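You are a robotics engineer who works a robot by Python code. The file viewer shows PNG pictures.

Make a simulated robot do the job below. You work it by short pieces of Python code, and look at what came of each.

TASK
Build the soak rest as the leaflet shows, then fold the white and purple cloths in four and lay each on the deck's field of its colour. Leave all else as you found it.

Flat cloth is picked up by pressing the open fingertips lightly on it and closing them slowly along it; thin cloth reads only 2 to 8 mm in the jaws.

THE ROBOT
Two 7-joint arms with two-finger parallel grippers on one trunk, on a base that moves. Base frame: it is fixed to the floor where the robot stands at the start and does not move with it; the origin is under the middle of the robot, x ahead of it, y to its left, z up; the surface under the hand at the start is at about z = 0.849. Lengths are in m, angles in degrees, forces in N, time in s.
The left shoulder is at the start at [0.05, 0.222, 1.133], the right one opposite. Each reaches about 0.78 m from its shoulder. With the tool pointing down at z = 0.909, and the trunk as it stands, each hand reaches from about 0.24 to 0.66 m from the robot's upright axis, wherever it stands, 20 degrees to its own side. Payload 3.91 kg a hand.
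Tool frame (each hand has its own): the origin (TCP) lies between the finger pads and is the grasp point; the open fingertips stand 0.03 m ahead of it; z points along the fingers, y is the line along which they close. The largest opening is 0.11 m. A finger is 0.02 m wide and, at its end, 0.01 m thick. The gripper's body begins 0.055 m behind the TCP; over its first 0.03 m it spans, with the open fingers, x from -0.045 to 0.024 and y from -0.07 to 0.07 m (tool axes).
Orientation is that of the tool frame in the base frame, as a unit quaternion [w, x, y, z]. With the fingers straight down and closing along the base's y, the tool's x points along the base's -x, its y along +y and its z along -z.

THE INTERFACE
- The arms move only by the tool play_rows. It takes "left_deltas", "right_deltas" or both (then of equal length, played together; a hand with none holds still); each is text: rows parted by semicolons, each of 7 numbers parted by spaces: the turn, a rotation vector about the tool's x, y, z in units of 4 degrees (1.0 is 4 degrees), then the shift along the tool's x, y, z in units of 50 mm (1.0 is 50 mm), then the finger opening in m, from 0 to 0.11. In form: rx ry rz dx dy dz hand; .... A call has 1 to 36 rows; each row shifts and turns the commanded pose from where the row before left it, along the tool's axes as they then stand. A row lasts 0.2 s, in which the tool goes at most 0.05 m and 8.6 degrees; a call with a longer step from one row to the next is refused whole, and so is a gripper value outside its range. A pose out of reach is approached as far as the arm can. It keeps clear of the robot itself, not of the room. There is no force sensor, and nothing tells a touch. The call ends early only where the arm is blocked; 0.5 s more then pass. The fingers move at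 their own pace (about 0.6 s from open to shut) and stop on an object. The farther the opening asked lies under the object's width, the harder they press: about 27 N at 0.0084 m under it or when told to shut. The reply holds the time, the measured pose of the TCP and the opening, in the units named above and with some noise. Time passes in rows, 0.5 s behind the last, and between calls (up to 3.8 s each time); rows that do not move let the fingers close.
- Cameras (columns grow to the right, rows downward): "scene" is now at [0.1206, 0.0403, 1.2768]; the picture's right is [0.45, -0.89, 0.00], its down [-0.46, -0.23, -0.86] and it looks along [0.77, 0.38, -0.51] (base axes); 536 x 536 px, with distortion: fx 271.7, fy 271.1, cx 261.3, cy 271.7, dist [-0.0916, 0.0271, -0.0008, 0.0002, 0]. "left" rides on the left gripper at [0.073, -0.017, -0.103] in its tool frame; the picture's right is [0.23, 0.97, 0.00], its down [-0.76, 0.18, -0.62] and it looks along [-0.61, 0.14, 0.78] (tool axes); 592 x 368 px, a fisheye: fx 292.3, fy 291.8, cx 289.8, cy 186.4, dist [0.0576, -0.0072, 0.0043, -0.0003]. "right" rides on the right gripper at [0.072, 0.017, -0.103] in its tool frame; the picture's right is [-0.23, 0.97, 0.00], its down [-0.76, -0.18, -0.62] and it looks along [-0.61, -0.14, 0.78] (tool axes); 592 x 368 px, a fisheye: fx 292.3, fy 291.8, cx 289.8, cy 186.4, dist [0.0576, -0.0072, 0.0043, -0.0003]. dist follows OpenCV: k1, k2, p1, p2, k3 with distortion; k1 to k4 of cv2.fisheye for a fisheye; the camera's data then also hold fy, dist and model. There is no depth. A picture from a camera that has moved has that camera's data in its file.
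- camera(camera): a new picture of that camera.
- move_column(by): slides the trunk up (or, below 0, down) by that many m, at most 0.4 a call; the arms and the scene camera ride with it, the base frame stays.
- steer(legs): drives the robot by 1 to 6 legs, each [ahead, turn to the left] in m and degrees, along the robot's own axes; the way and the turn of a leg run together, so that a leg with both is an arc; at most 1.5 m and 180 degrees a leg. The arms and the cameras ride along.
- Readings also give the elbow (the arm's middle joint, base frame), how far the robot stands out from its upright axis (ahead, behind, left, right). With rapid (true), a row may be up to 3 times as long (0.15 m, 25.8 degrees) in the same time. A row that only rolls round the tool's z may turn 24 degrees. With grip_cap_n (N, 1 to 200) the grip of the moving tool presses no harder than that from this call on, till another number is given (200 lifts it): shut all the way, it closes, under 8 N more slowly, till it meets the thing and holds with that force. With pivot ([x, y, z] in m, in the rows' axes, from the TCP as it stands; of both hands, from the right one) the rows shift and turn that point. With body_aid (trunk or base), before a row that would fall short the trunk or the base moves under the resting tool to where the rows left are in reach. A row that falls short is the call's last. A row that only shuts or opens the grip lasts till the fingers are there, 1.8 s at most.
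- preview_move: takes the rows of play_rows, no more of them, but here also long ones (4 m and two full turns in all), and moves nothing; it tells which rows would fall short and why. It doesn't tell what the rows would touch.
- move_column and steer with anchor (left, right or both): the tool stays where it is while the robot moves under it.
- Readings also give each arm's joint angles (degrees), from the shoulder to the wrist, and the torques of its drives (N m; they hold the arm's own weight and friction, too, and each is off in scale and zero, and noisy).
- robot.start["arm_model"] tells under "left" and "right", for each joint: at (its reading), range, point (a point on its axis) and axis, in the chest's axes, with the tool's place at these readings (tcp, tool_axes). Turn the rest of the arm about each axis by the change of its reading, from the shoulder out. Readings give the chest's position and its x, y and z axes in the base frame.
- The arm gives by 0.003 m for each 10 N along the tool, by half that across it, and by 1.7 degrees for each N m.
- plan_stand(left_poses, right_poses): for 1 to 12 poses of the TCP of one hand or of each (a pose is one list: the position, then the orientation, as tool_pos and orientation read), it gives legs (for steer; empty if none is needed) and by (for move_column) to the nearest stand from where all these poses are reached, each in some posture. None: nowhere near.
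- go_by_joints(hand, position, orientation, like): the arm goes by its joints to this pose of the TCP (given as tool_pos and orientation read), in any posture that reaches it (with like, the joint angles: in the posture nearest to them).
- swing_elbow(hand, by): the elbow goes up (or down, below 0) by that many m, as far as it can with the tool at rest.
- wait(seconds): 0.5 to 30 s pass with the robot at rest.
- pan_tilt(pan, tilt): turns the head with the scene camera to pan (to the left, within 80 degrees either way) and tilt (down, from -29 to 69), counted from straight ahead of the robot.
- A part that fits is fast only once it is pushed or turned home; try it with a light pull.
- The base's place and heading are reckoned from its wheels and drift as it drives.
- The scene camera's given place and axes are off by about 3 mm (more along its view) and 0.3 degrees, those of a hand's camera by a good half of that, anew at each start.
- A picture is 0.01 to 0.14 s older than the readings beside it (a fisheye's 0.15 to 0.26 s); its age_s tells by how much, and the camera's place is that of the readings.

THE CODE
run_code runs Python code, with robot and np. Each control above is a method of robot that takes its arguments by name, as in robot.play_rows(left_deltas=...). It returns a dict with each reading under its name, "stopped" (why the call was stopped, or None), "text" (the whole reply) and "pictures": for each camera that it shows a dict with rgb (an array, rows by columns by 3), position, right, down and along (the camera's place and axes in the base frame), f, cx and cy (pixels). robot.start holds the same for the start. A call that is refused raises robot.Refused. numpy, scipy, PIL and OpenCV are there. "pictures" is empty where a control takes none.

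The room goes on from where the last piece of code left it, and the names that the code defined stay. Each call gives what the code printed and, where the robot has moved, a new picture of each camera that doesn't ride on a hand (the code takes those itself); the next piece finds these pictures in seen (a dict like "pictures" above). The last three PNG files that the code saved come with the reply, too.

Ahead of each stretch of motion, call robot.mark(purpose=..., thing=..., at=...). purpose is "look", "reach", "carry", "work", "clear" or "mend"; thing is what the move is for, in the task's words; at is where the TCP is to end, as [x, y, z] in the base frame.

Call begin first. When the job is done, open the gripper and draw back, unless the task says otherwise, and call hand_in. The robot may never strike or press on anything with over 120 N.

Request:
begin()

```text
The code runs in /workdir/runs/start0.
time_s: 0.0
left_tool_pos: [0.3279, 0.3584, 1.0071]
left_orientation: [0.0, 0.0, 1.0, 0.0]
left_grip_width: 0.11
left_joint angles: [-7.6, 107.7, 11.2, 122.6, 106.6, -83.3, 34.5]
left_joint torques: [4.35, 7.52, 7.22, -1.43, 0.02, 0.01, -0.02]
left_elbow: [0.0813, 0.5051, 1.2238]
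right_tool_pos: [0.3784, -0.3416, 1.0029]
right_orientation: [0.0, 0.0, 1.0, 0.0]
right_grip_width: 0.1099
right_joint angles: [75.8, 73.4, -61.4, 113.5, -87.7, 105.3, -140.6]
right_joint torques: [6.7, 2.3, 4.14, -0.09, 0.02, 0.02, 0.07]
right_elbow: [0.1502, -0.5039, 1.1163]
trunk travel left (down, up): [-0.375, 0.107]
robot x, y, heading: [0.0008, 0.001, -0.3]
stands out: [0.426, 0.293, 0.576, 0.57]
chest position: [0.0007, 0.0004, 1.1332]
chest axes: [[1.0, 0.0, 0.0], [0.0, 1.0, 0.0], [0.0, 0.0, 1.0]]
head pan, tilt: [26.6, 30.8]
at 0 s; pictures: scene
```

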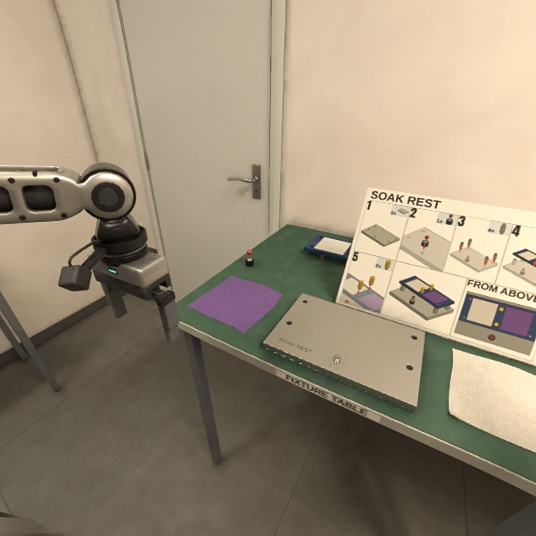

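```python
import json
from PIL import Image
print({k:(v if k not in('pictures',) else None) for k,v in robot.start.items()})
p=robot.start['pictures']['scene']; print({k:v for k,v in p.items() if k!='rgb'})
Image.fromarray(p['rgb']).resize((1608,1608),Image.LANCZOS).save('s0.png')
```

```text
{'stopped': None, 'text': 'time_s: 0.0\nleft_tool_pos: [0.3279, 0.3584, 1.0071]\nleft_orientation: [0.0, 0.0, 1.0, 0.0]\nleft_grip_width: 0.11\nleft_joint angles: [-7.6, 107.7, 11.2, 122.6, 106.6, -83.3, 34.5]\nleft_joint torques: [4.35, 7.52, 7.22, -1.43, 0.02, 0.01, -0.02]\nleft_elbow: [0.0813, 0.5051, 1.2238]\nright_tool_pos: [0.3784, -0.3416, 1.0029]\nright_orientation: [0.0, 0.0, 1.0, 0.0]\nright_grip_width: 0.1099\nright_joint angles: [75.8, 73.4, -61.4, 113.5, -87.7, 105.3, -140.6]\nright_joint torques: [6.7, 2.3, 4.14, -0.09, 0.02, 0.02, 0.07]\nright_elbow: [0.1502, -0.5039, 1.1163]\ntrunk travel left (down, up): [-0.375, 0.107]\nrobot x, y, heading: [0.0008, 0.001, -0.3]\nstands out: [0.426, 0.293, 0.576, 0.57]\nchest position: [0.0007, 0.0004, 1.1332]\nchest axes: [[1.0, 0.0, 0.0], [0.0, 1.0, 0.0], [0.0, 0.0, 1.0]]\nhead pan, tilt: [26.6, 30.8]', 'time_s': 0.0, 'left_tool_pos': [0.3279, 0.3584, 1.0071], 'left_orientation': [0.0, 0.0, 1.0, 0.0], 'left_grip_width': 0.11, 'left_joint angles': [-7.6, 107.7, 11.2, 122.6, 106.6, -83.3, 34.5], 'left_joint torques': [4.35, 7.52, 7.22, -1.43, 0.02, 0.01, -0.02], 'left_elbow': [0.0813, 0.5051, 1.2238], 'right_tool_pos': [0.3784, -0.3416, 1.0029], 'right_orientation': [0.0, 0.0, 1.0, 0.0], 'right_grip_width': 0.1099, 'right_joint angles': [75.8, 73.4, -61.4, 113.5, -87.7, 105.3, -140.6], 'right_joint torques': [6.7, 2.3, 4.14, -0.09, 0.02, 0.02, 0.07], 'right_elbow': [0.1502, -0.5039, 1.1163], 'trunk travel left (down, up)': [-0.375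, 0.107], 'robot x, y, heading': [0.0008, 0.001, -0.3], 'stands out': [0.426, 0.293, 0.576, 0.57], 'chest position': [0.0007, 0.0004, 1.1332], 'chest axes': [[1.0, 0.0, 0.0], [0.0, 1.0, 0.0], [0.0, 0.0, 1.0]], 'head pan, tilt': [26.6, 30.8], 'pictures': None, 'arm_model': {'left': {'at': [-7.6, 107.75, 11.23, 122.59, 106.6, -83.28, 34.54], 'range': [[-66.0, 170.0], [-23.0, 147.0], [-147.0, 147.0], [2.0, 144.0], [-164.0, 164.0], [-115.0, 115.0], [-172.0, 172.0]], 'point': [[0.05, 0.1578, 0.0], [0.05, 0.2222, 0.0], [0.0536, 0.3073, 0.027], [0.0819, 0.5045, 0.091], [0.1687, 0.468, 0.0859], [0.329, 0.3577, 0.063], [0.329, 0.3577, 0.008]], 'axis': [[0.0, -1.0, 0.0], [0.9912, 0.0, -0.1322], [-0.0403, -0.9524, -0.3021], [0.0695, 0.299, -0.9517], [-0.8181, 0.563, 0.1171], [-0.5669, -0.8238, -0.0001], [0.0, -0.0001, 1.0]], 'slides': [False, False, False, False, False, False, False], 'tcp': [0.329, 0.3578, -0.127], 'tool_axes': [[-1.0, -0.0001, 0.0], [-0.0001, 1.0, 0.0001], [0.0, 0.0001, -1.0]]}, 'right': {'at': [75.84, 73.45, -61.43, 113.52, -87.66, 105.3, -140.57], 'range': [[-66.0, 170.0], [-23.0, 147.0], [-147.0, 147.0], [2.0, 144.0], [-164.0, 164.0], [-115.0, 115.0], [-172.0, 172.0]], 'point': [[0.05, -0.1578, 0.0], [0.05, -0.2222, 0.0], [0.0747, -0.3078, -0.0062], [0.1509, -0.5025, -0.0156], [0.2321, -0.4617, 0.0095], [0.3781, -0.3418, 0.0613], [0.3781, -0.3418, 0.0063]], 'axis': [[0.0, -1.0, 0.0], [-0.2446, 0.0, -0.9696], [0.2763, -0.9586, -0.0697], [-0.2297, -0.1363, 0.9637], [0.7454, 0.612, 0.2642], [-0.6346, 0.7728, 0.0003], [0.0001, 0.0005, -1.0]], 'slides': [False, False, False, False, False, False, False], 'tcp': [0.3781, -0.3417, -0.1287], 'tool_axes': [[-1.0, 0.0007, -0.0001], [0.0007, 1.0, 0.0005], [0.0001, 0.0005, -1.0]]}}}
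{'position': array([0.1206, 0.0403, 1.2768]), 'right': array([ 0.448, -0.894,  0.   ]), 'down': array([-0.4583, -0.2297, -0.8586]), 'along': array([ 0.7676,  0.3847, -0.5126]), 'f': 271.7, 'cx': 261.3, 'cy': 271.7, 'fy': 271.1, 'dist': array([-0.0916,  0.0271, -0.0008,  0.0002,  0.    ]), 'model': 'radial', 'age_s': 0.024}
at 0 s; pictures: s0.png
```

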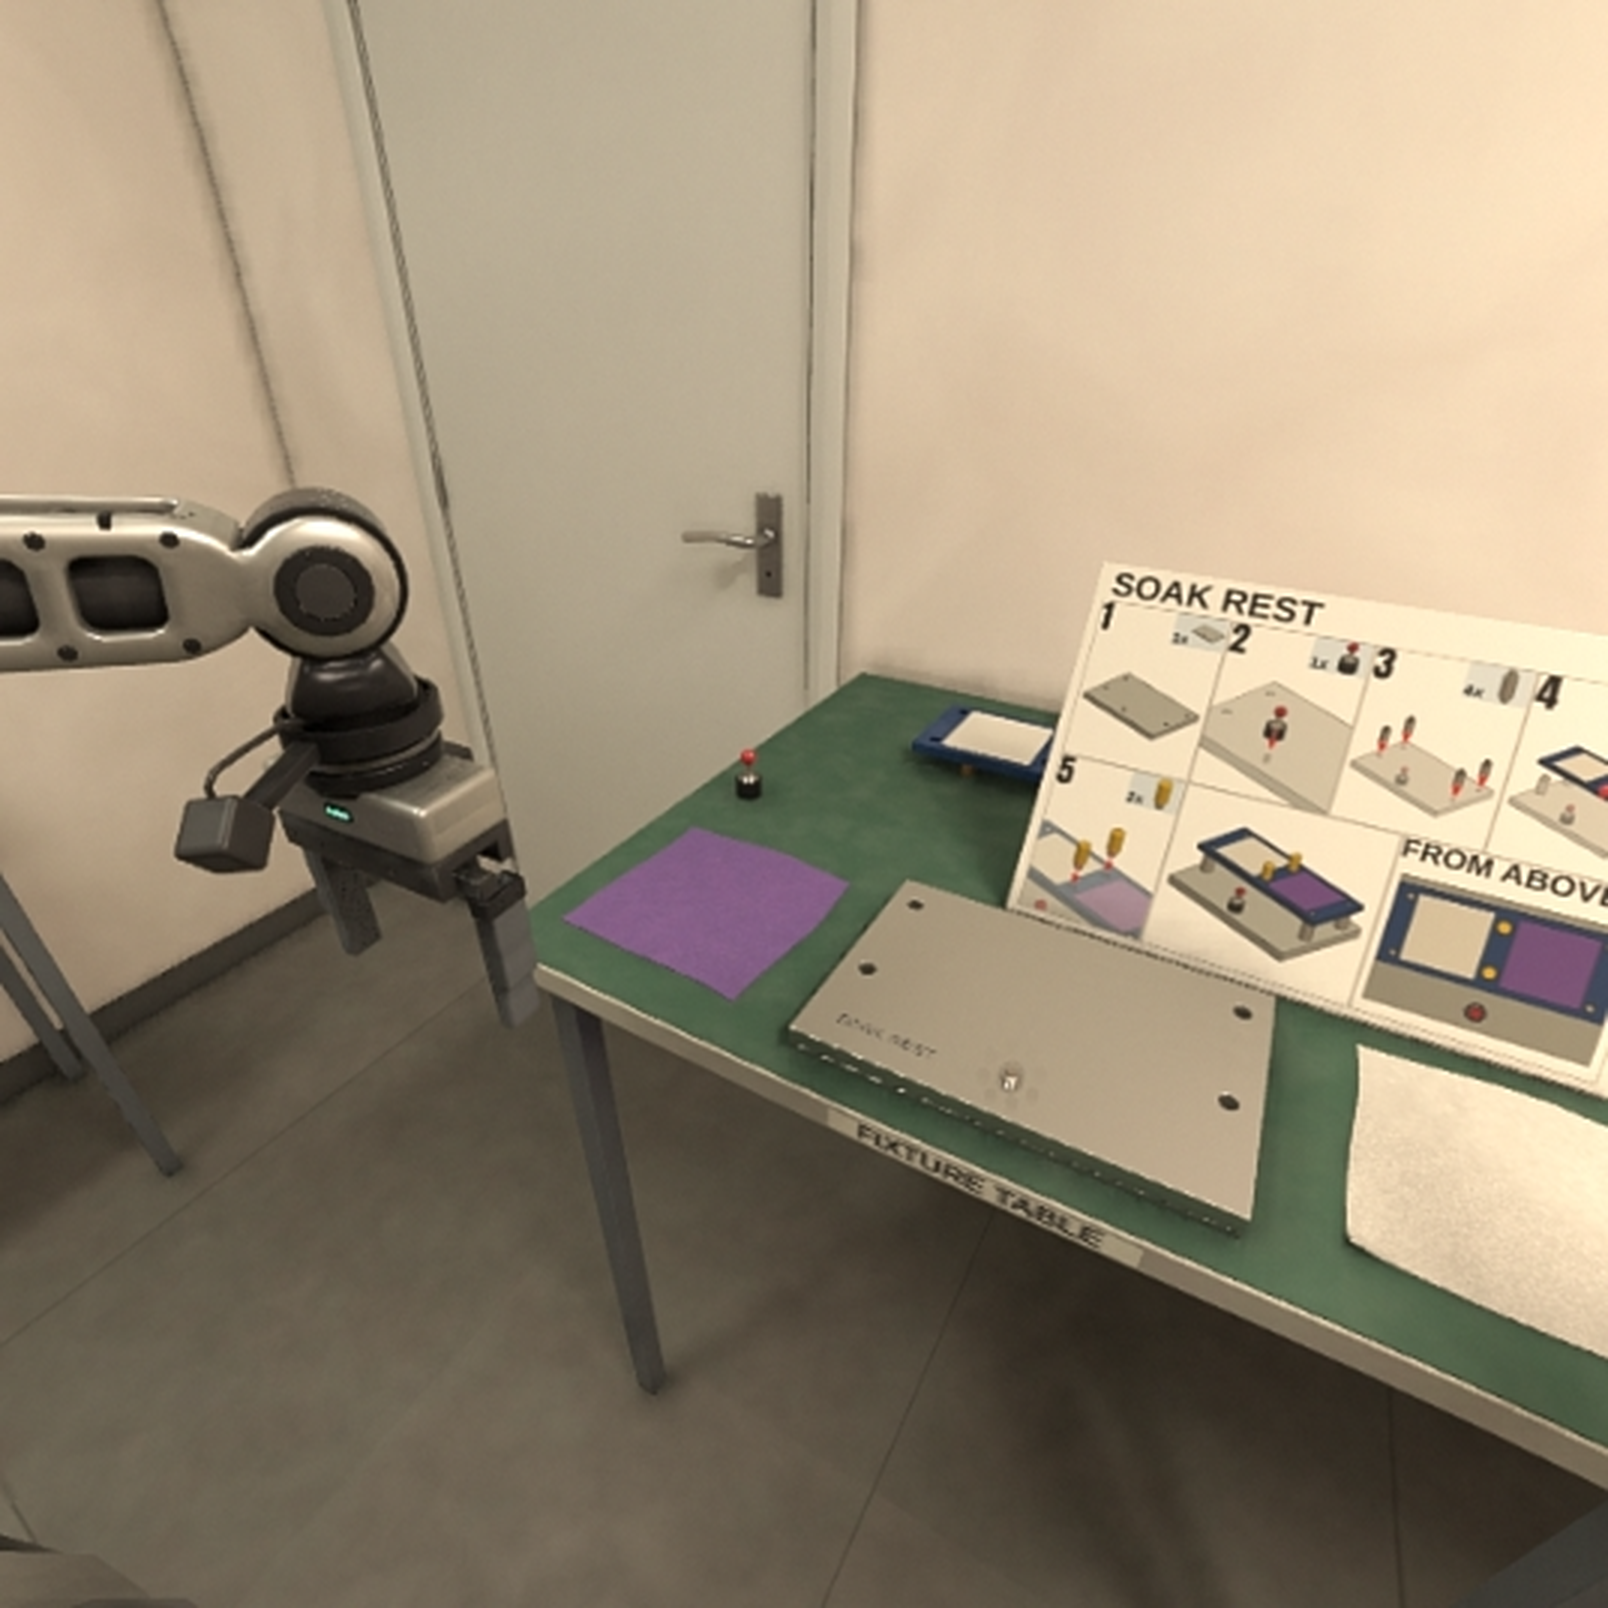

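```python
import cv2
def save(p,name,scale=2,crop=None):
    im=p['rgb'] if isinstance(p,dict) else p
    if crop is not None:
        x0,y0,x1,y1=crop; im=im[y0:y1,x0:x1]
    Image.fromarray(im).resize((int(im.shape[1]*scale),int(im.shape[0]*scale)),Image.LANCZOS).save(name)
def cam(c):
    return robot.camera(camera=c)['pictures'][c]
P0=robot.start['pictures']['scene']
robot.mark(purpose='look',thing='leaflet and parts',at=[0.3784,-0.3416,1.0029])
r=robot.pan_tilt(pan=-12,tilt=30)
print(r['text'])
P1=cam('scene'); save(P1,'s1.png',3)
PL=cam('left');PR=cam('right')
save(PL,'l.png',2);save(PR,'r.png',2)
```

```text
time_s: 1.4
left_tool_pos: [0.3279, 0.3584, 1.0071]
left_orientation: [0.0, 0.0, 1.0, 0.0]
left_grip_width: 0.11
left_joint angles: [-7.6, 107.7, 11.2, 122.6, 106.6, -83.3, 34.5]
left_joint torques: [4.29, 7.58, 7.21, -1.39, 0.01, 0.02, -0.03]
left_elbow: [0.0813, 0.5051, 1.2238]
right_tool_pos: [0.3784, -0.3416, 1.0029]
right_orientation: [0.0, 0.0, 1.0, 0.0]
right_grip_width: 0.1099
right_joint angles: [75.8, 73.4, -61.4, 113.5, -87.7, 105.3, -140.6]
right_joint torques: [6.62, 2.15, 4.01, -0.06, 0.04, -0.02, 0.04]
right_elbow: [0.1502, -0.5039, 1.1163]
trunk travel left (down, up): [-0.375, 0.107]
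robot x, y, heading: [0.0008, 0.001, -0.3]
stands out: [0.426, 0.293, 0.576, 0.57]
chest position: [0.0007, 0.0004, 1.1332]
chest axes: [[1.0, 0.0, 0.0], [0.0, 1.0, 0.0], [0.0, 0.0, 1.0]]
head pan, tilt: [-12.1, 30.1]
at 1 s; pictures: scene, s1.png, l.png, r.png
```

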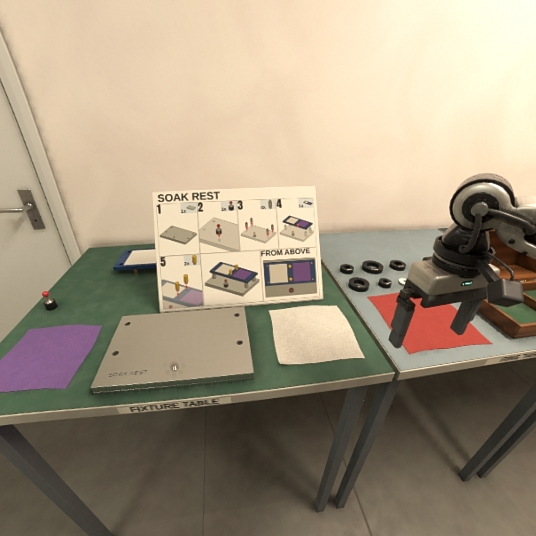

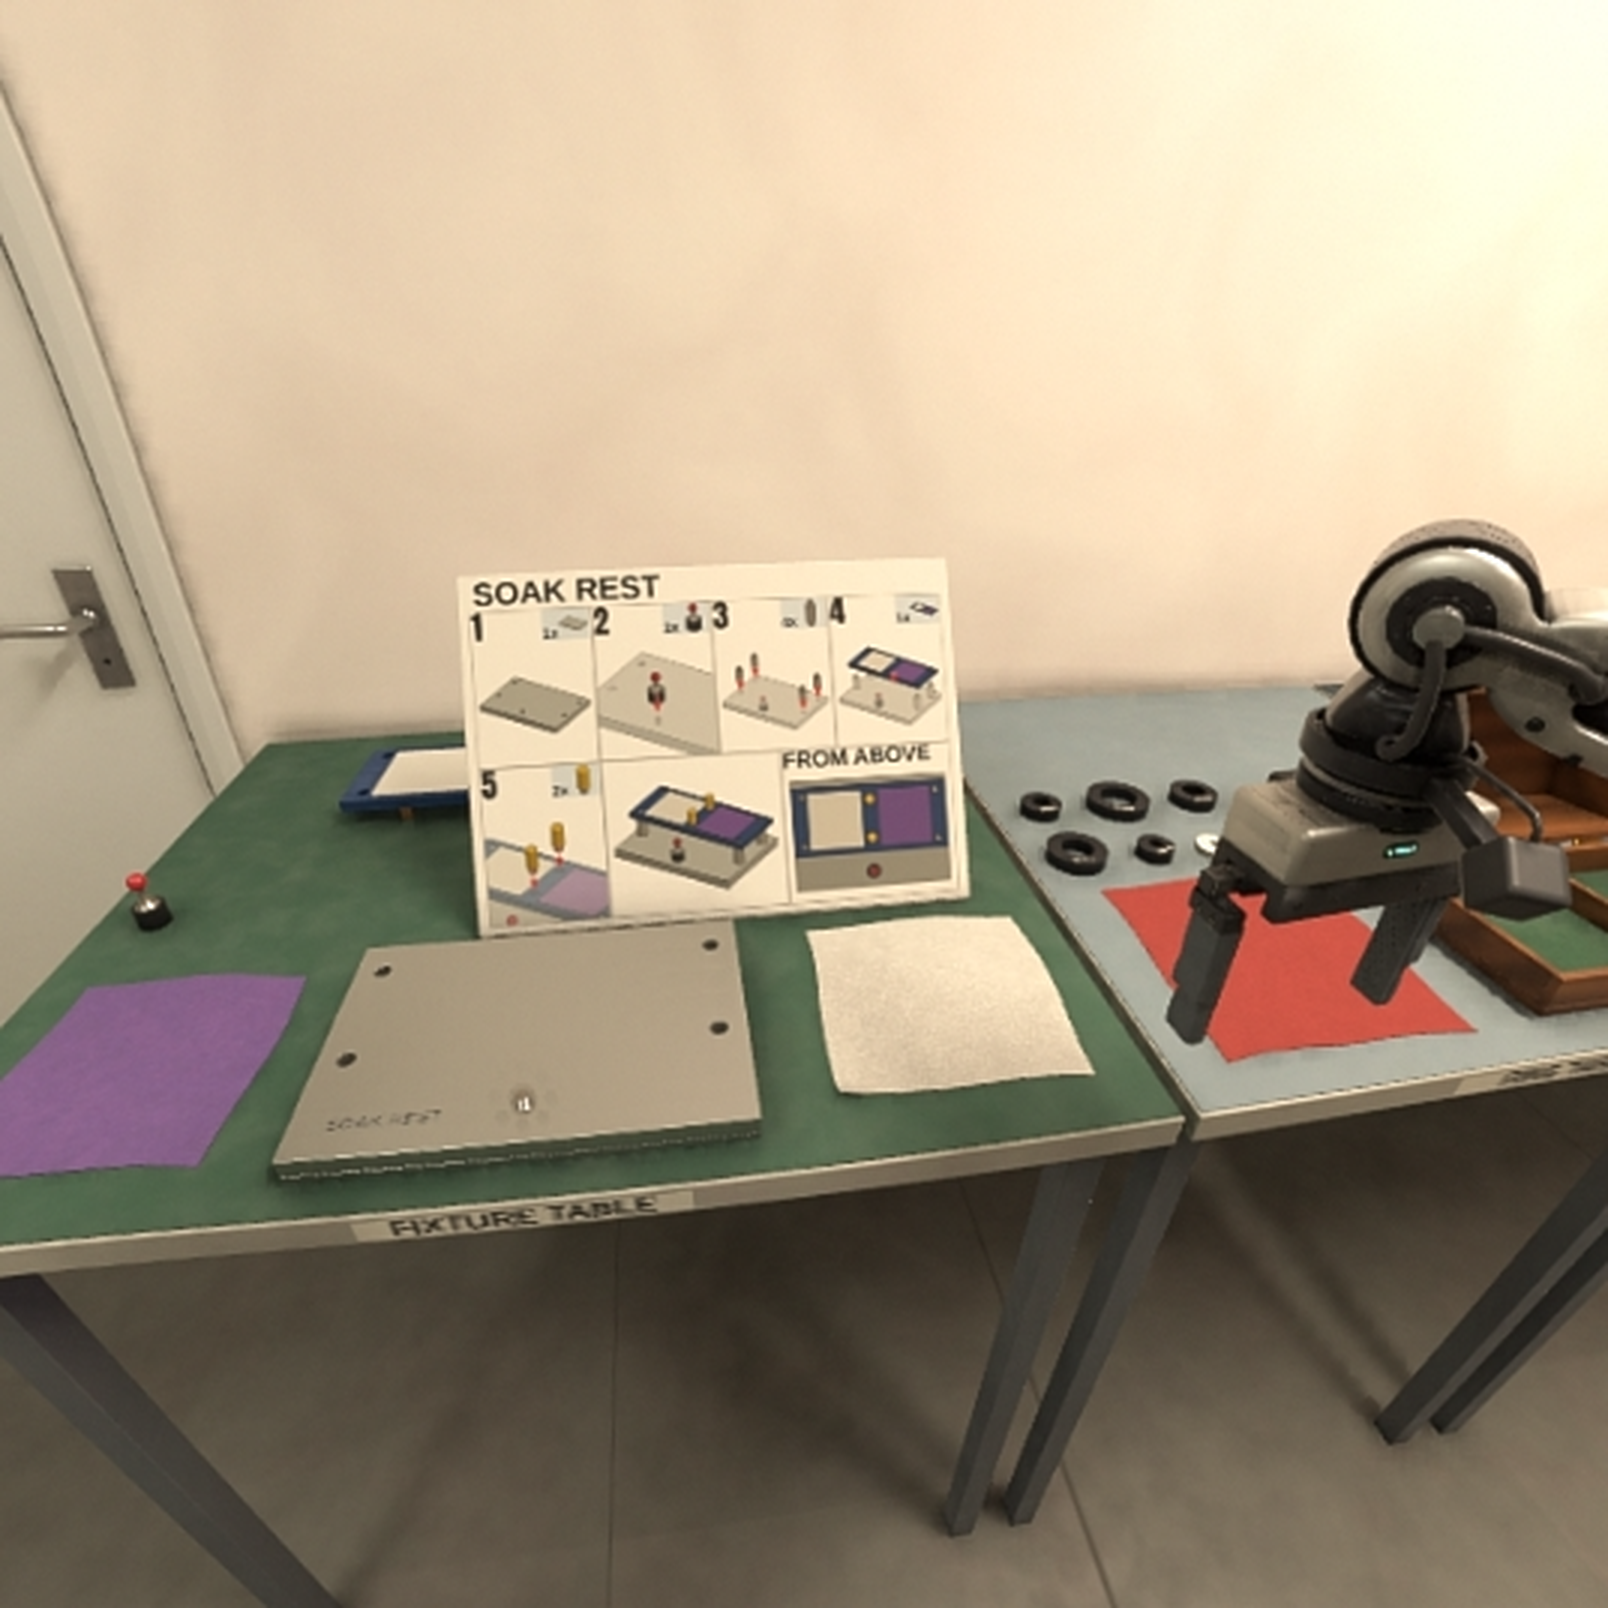

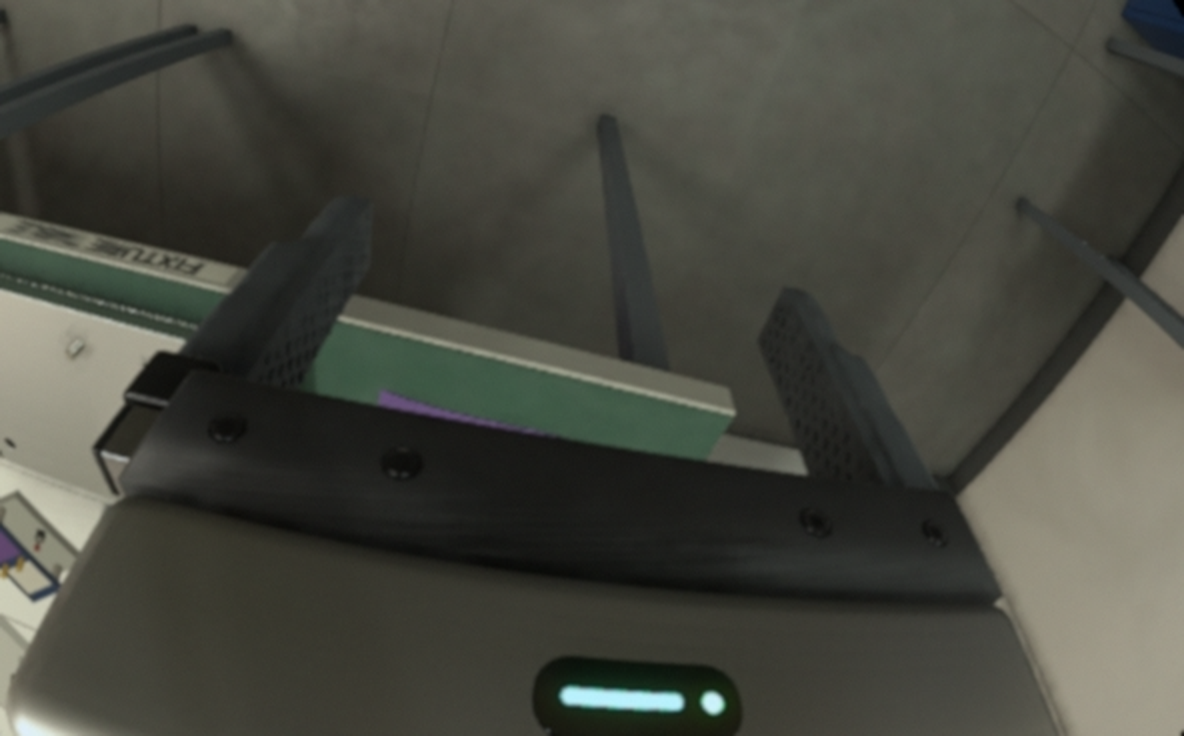

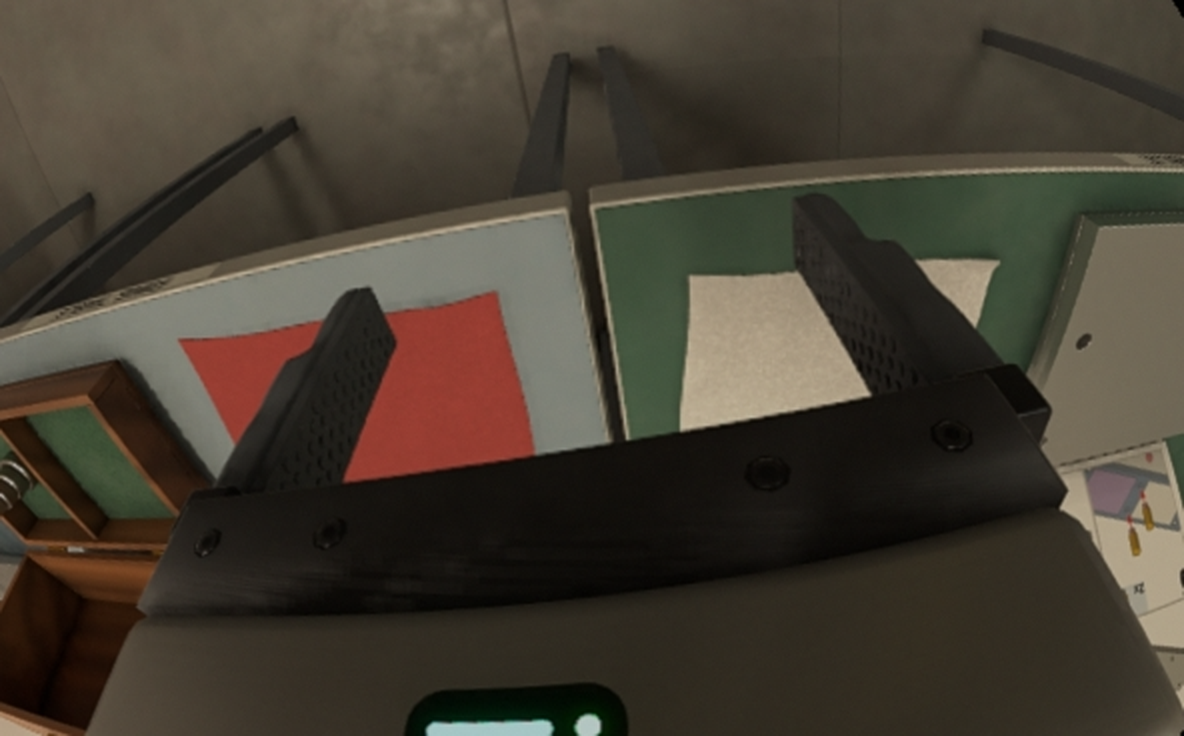

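```python
def avg(c,n=6):
    ps=[cam(c) for _ in range(n)]
    p=dict(ps[-1]); p['rgb']=np.mean([q['rgb'].astype(float) for q in ps],0).round().astype(np.uint8); return p
P1=avg('scene')
save(P1,'leaf.png',9,(148,180,328,318))
robot.mark(purpose='look',thing='posts and pins',at=[0.3784,-0.3416,1.0029])
r=robot.pan_tilt(pan=-62,tilt=28)
P2=avg('scene',3); save(P2,'s2.png',3)
print(r['time_s'])
```

```text
3.0
at 3 s; pictures: scene, leaf.png, s2.png
```

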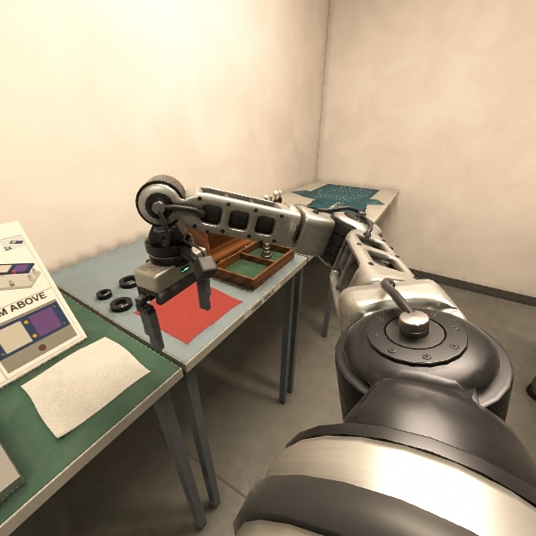

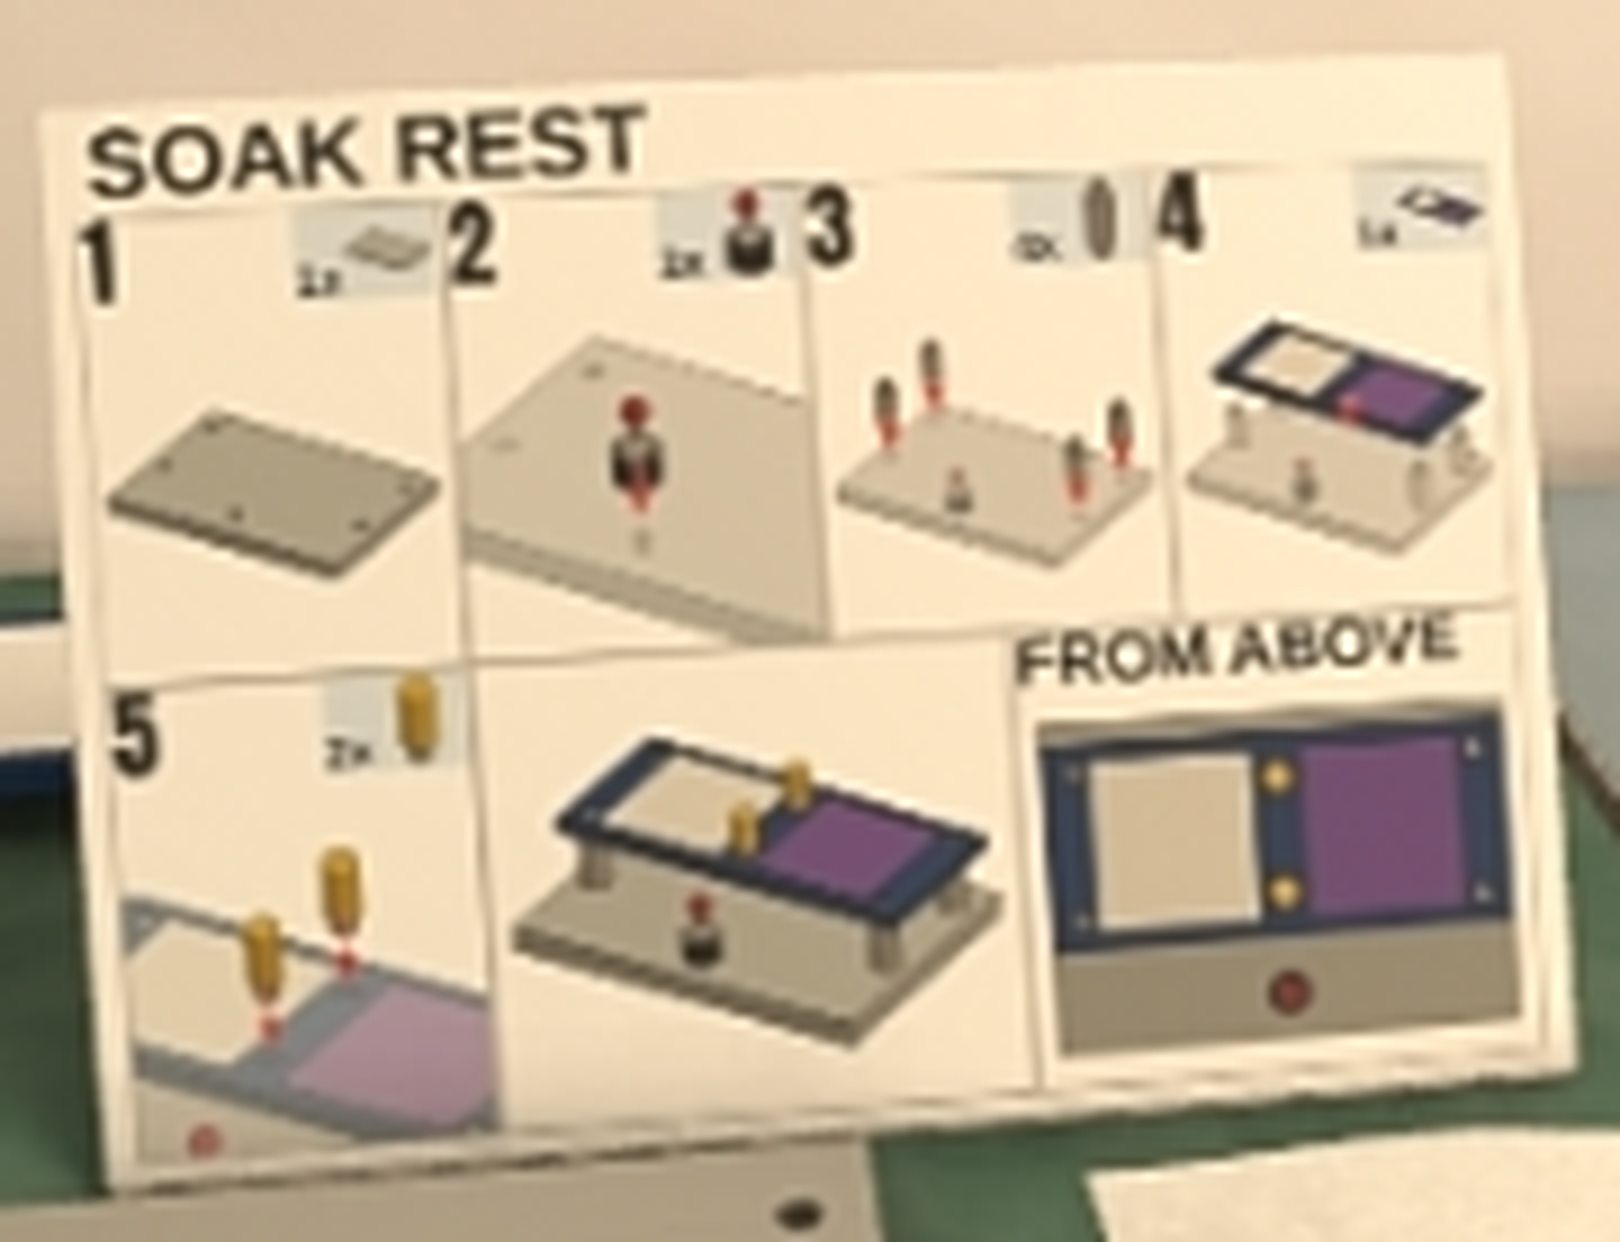

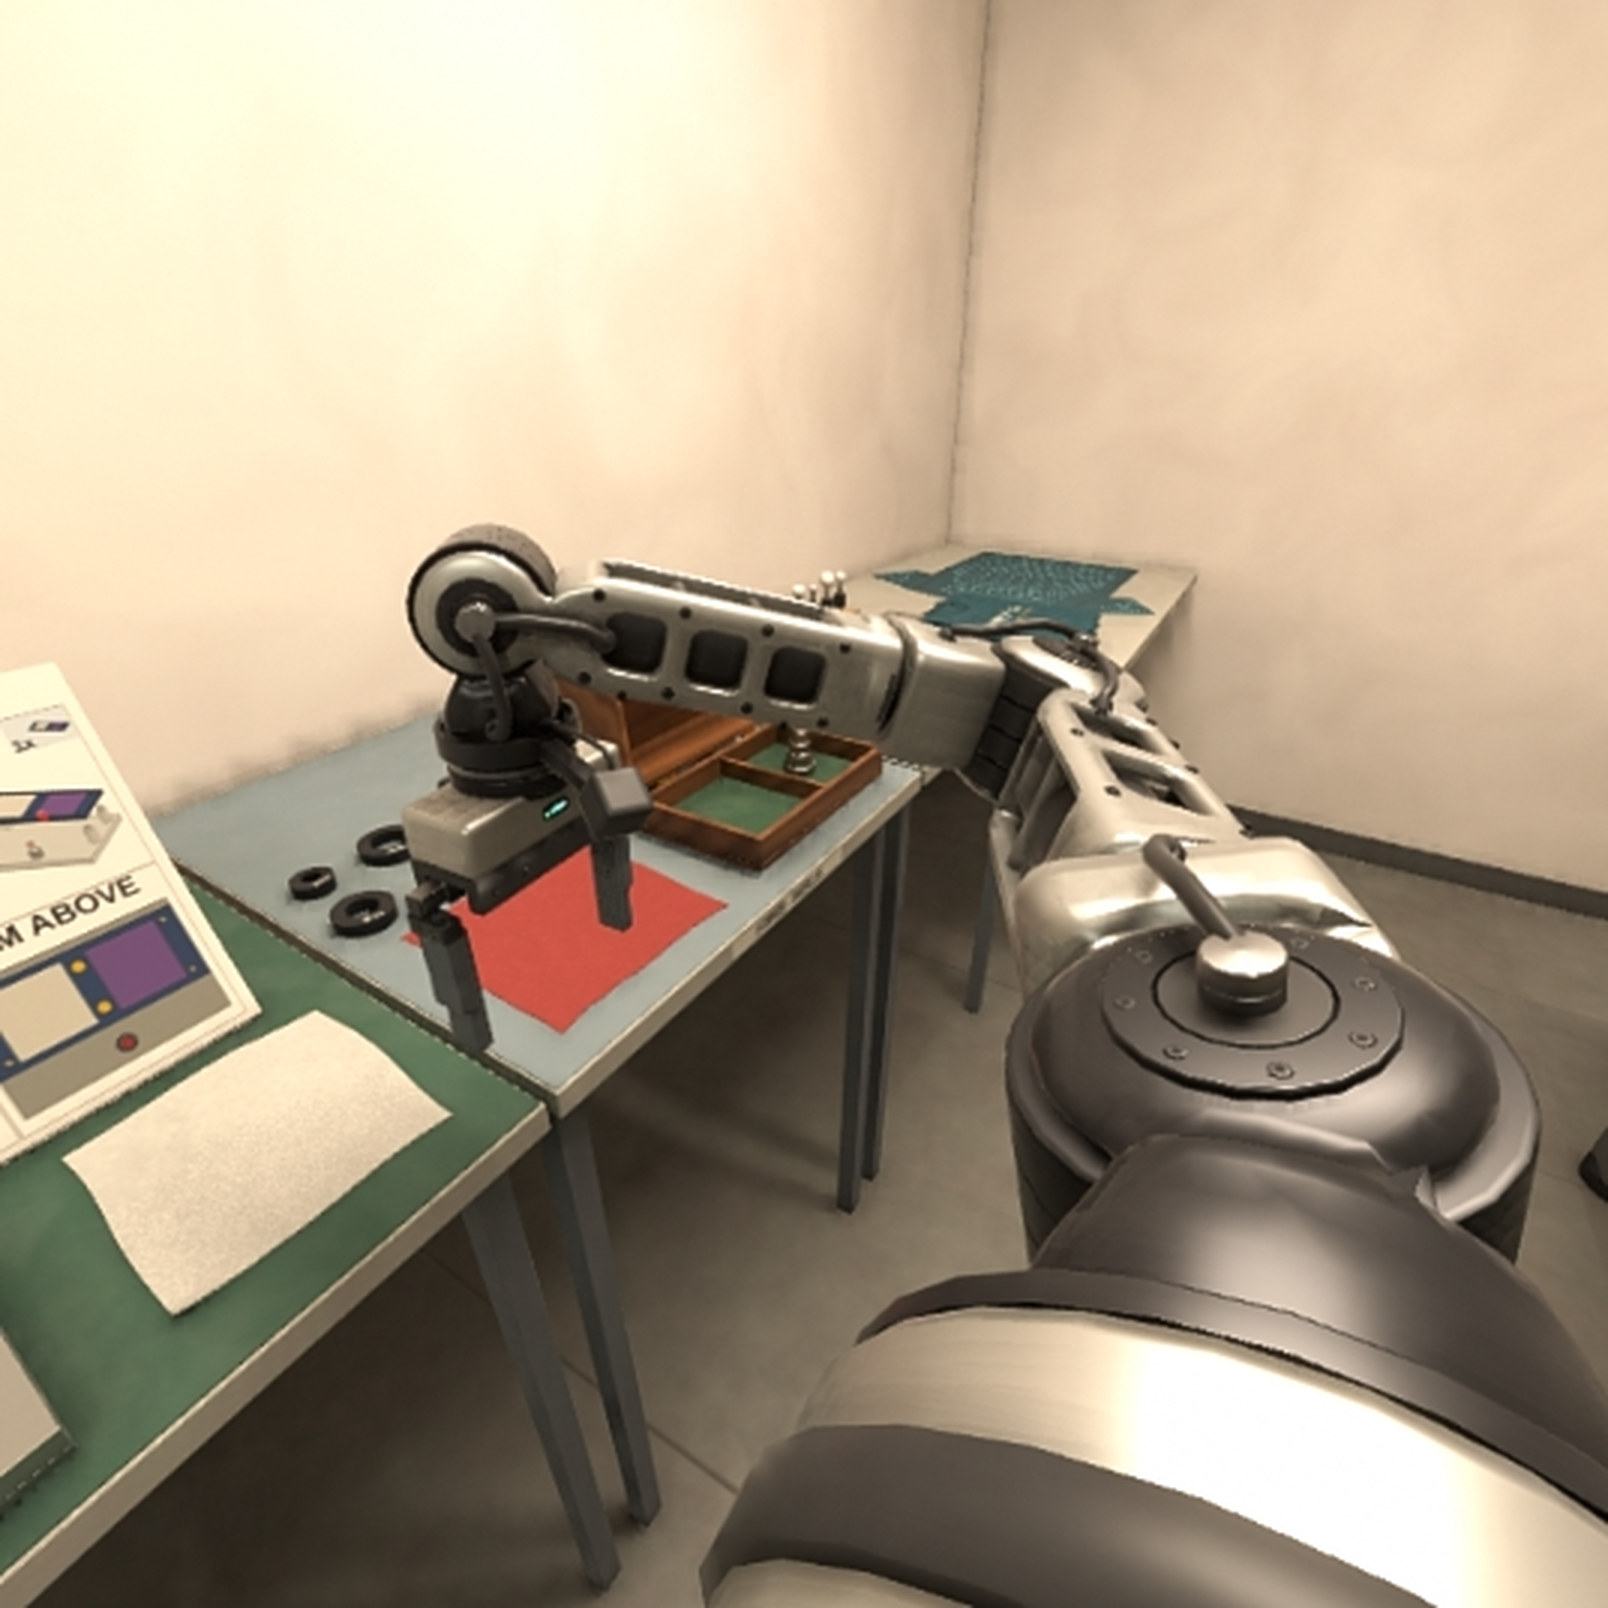

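```python
save(P2,'z2.png',8,(180,170,400,300))
r=robot.pan_tilt(pan=78,tilt=25)
P3=avg('scene',3); save(P3,'s3.png',3)
print(r['time_s'])
```

```text
5.7
at 6 s; pictures: scene, z2.png, s3.png
```

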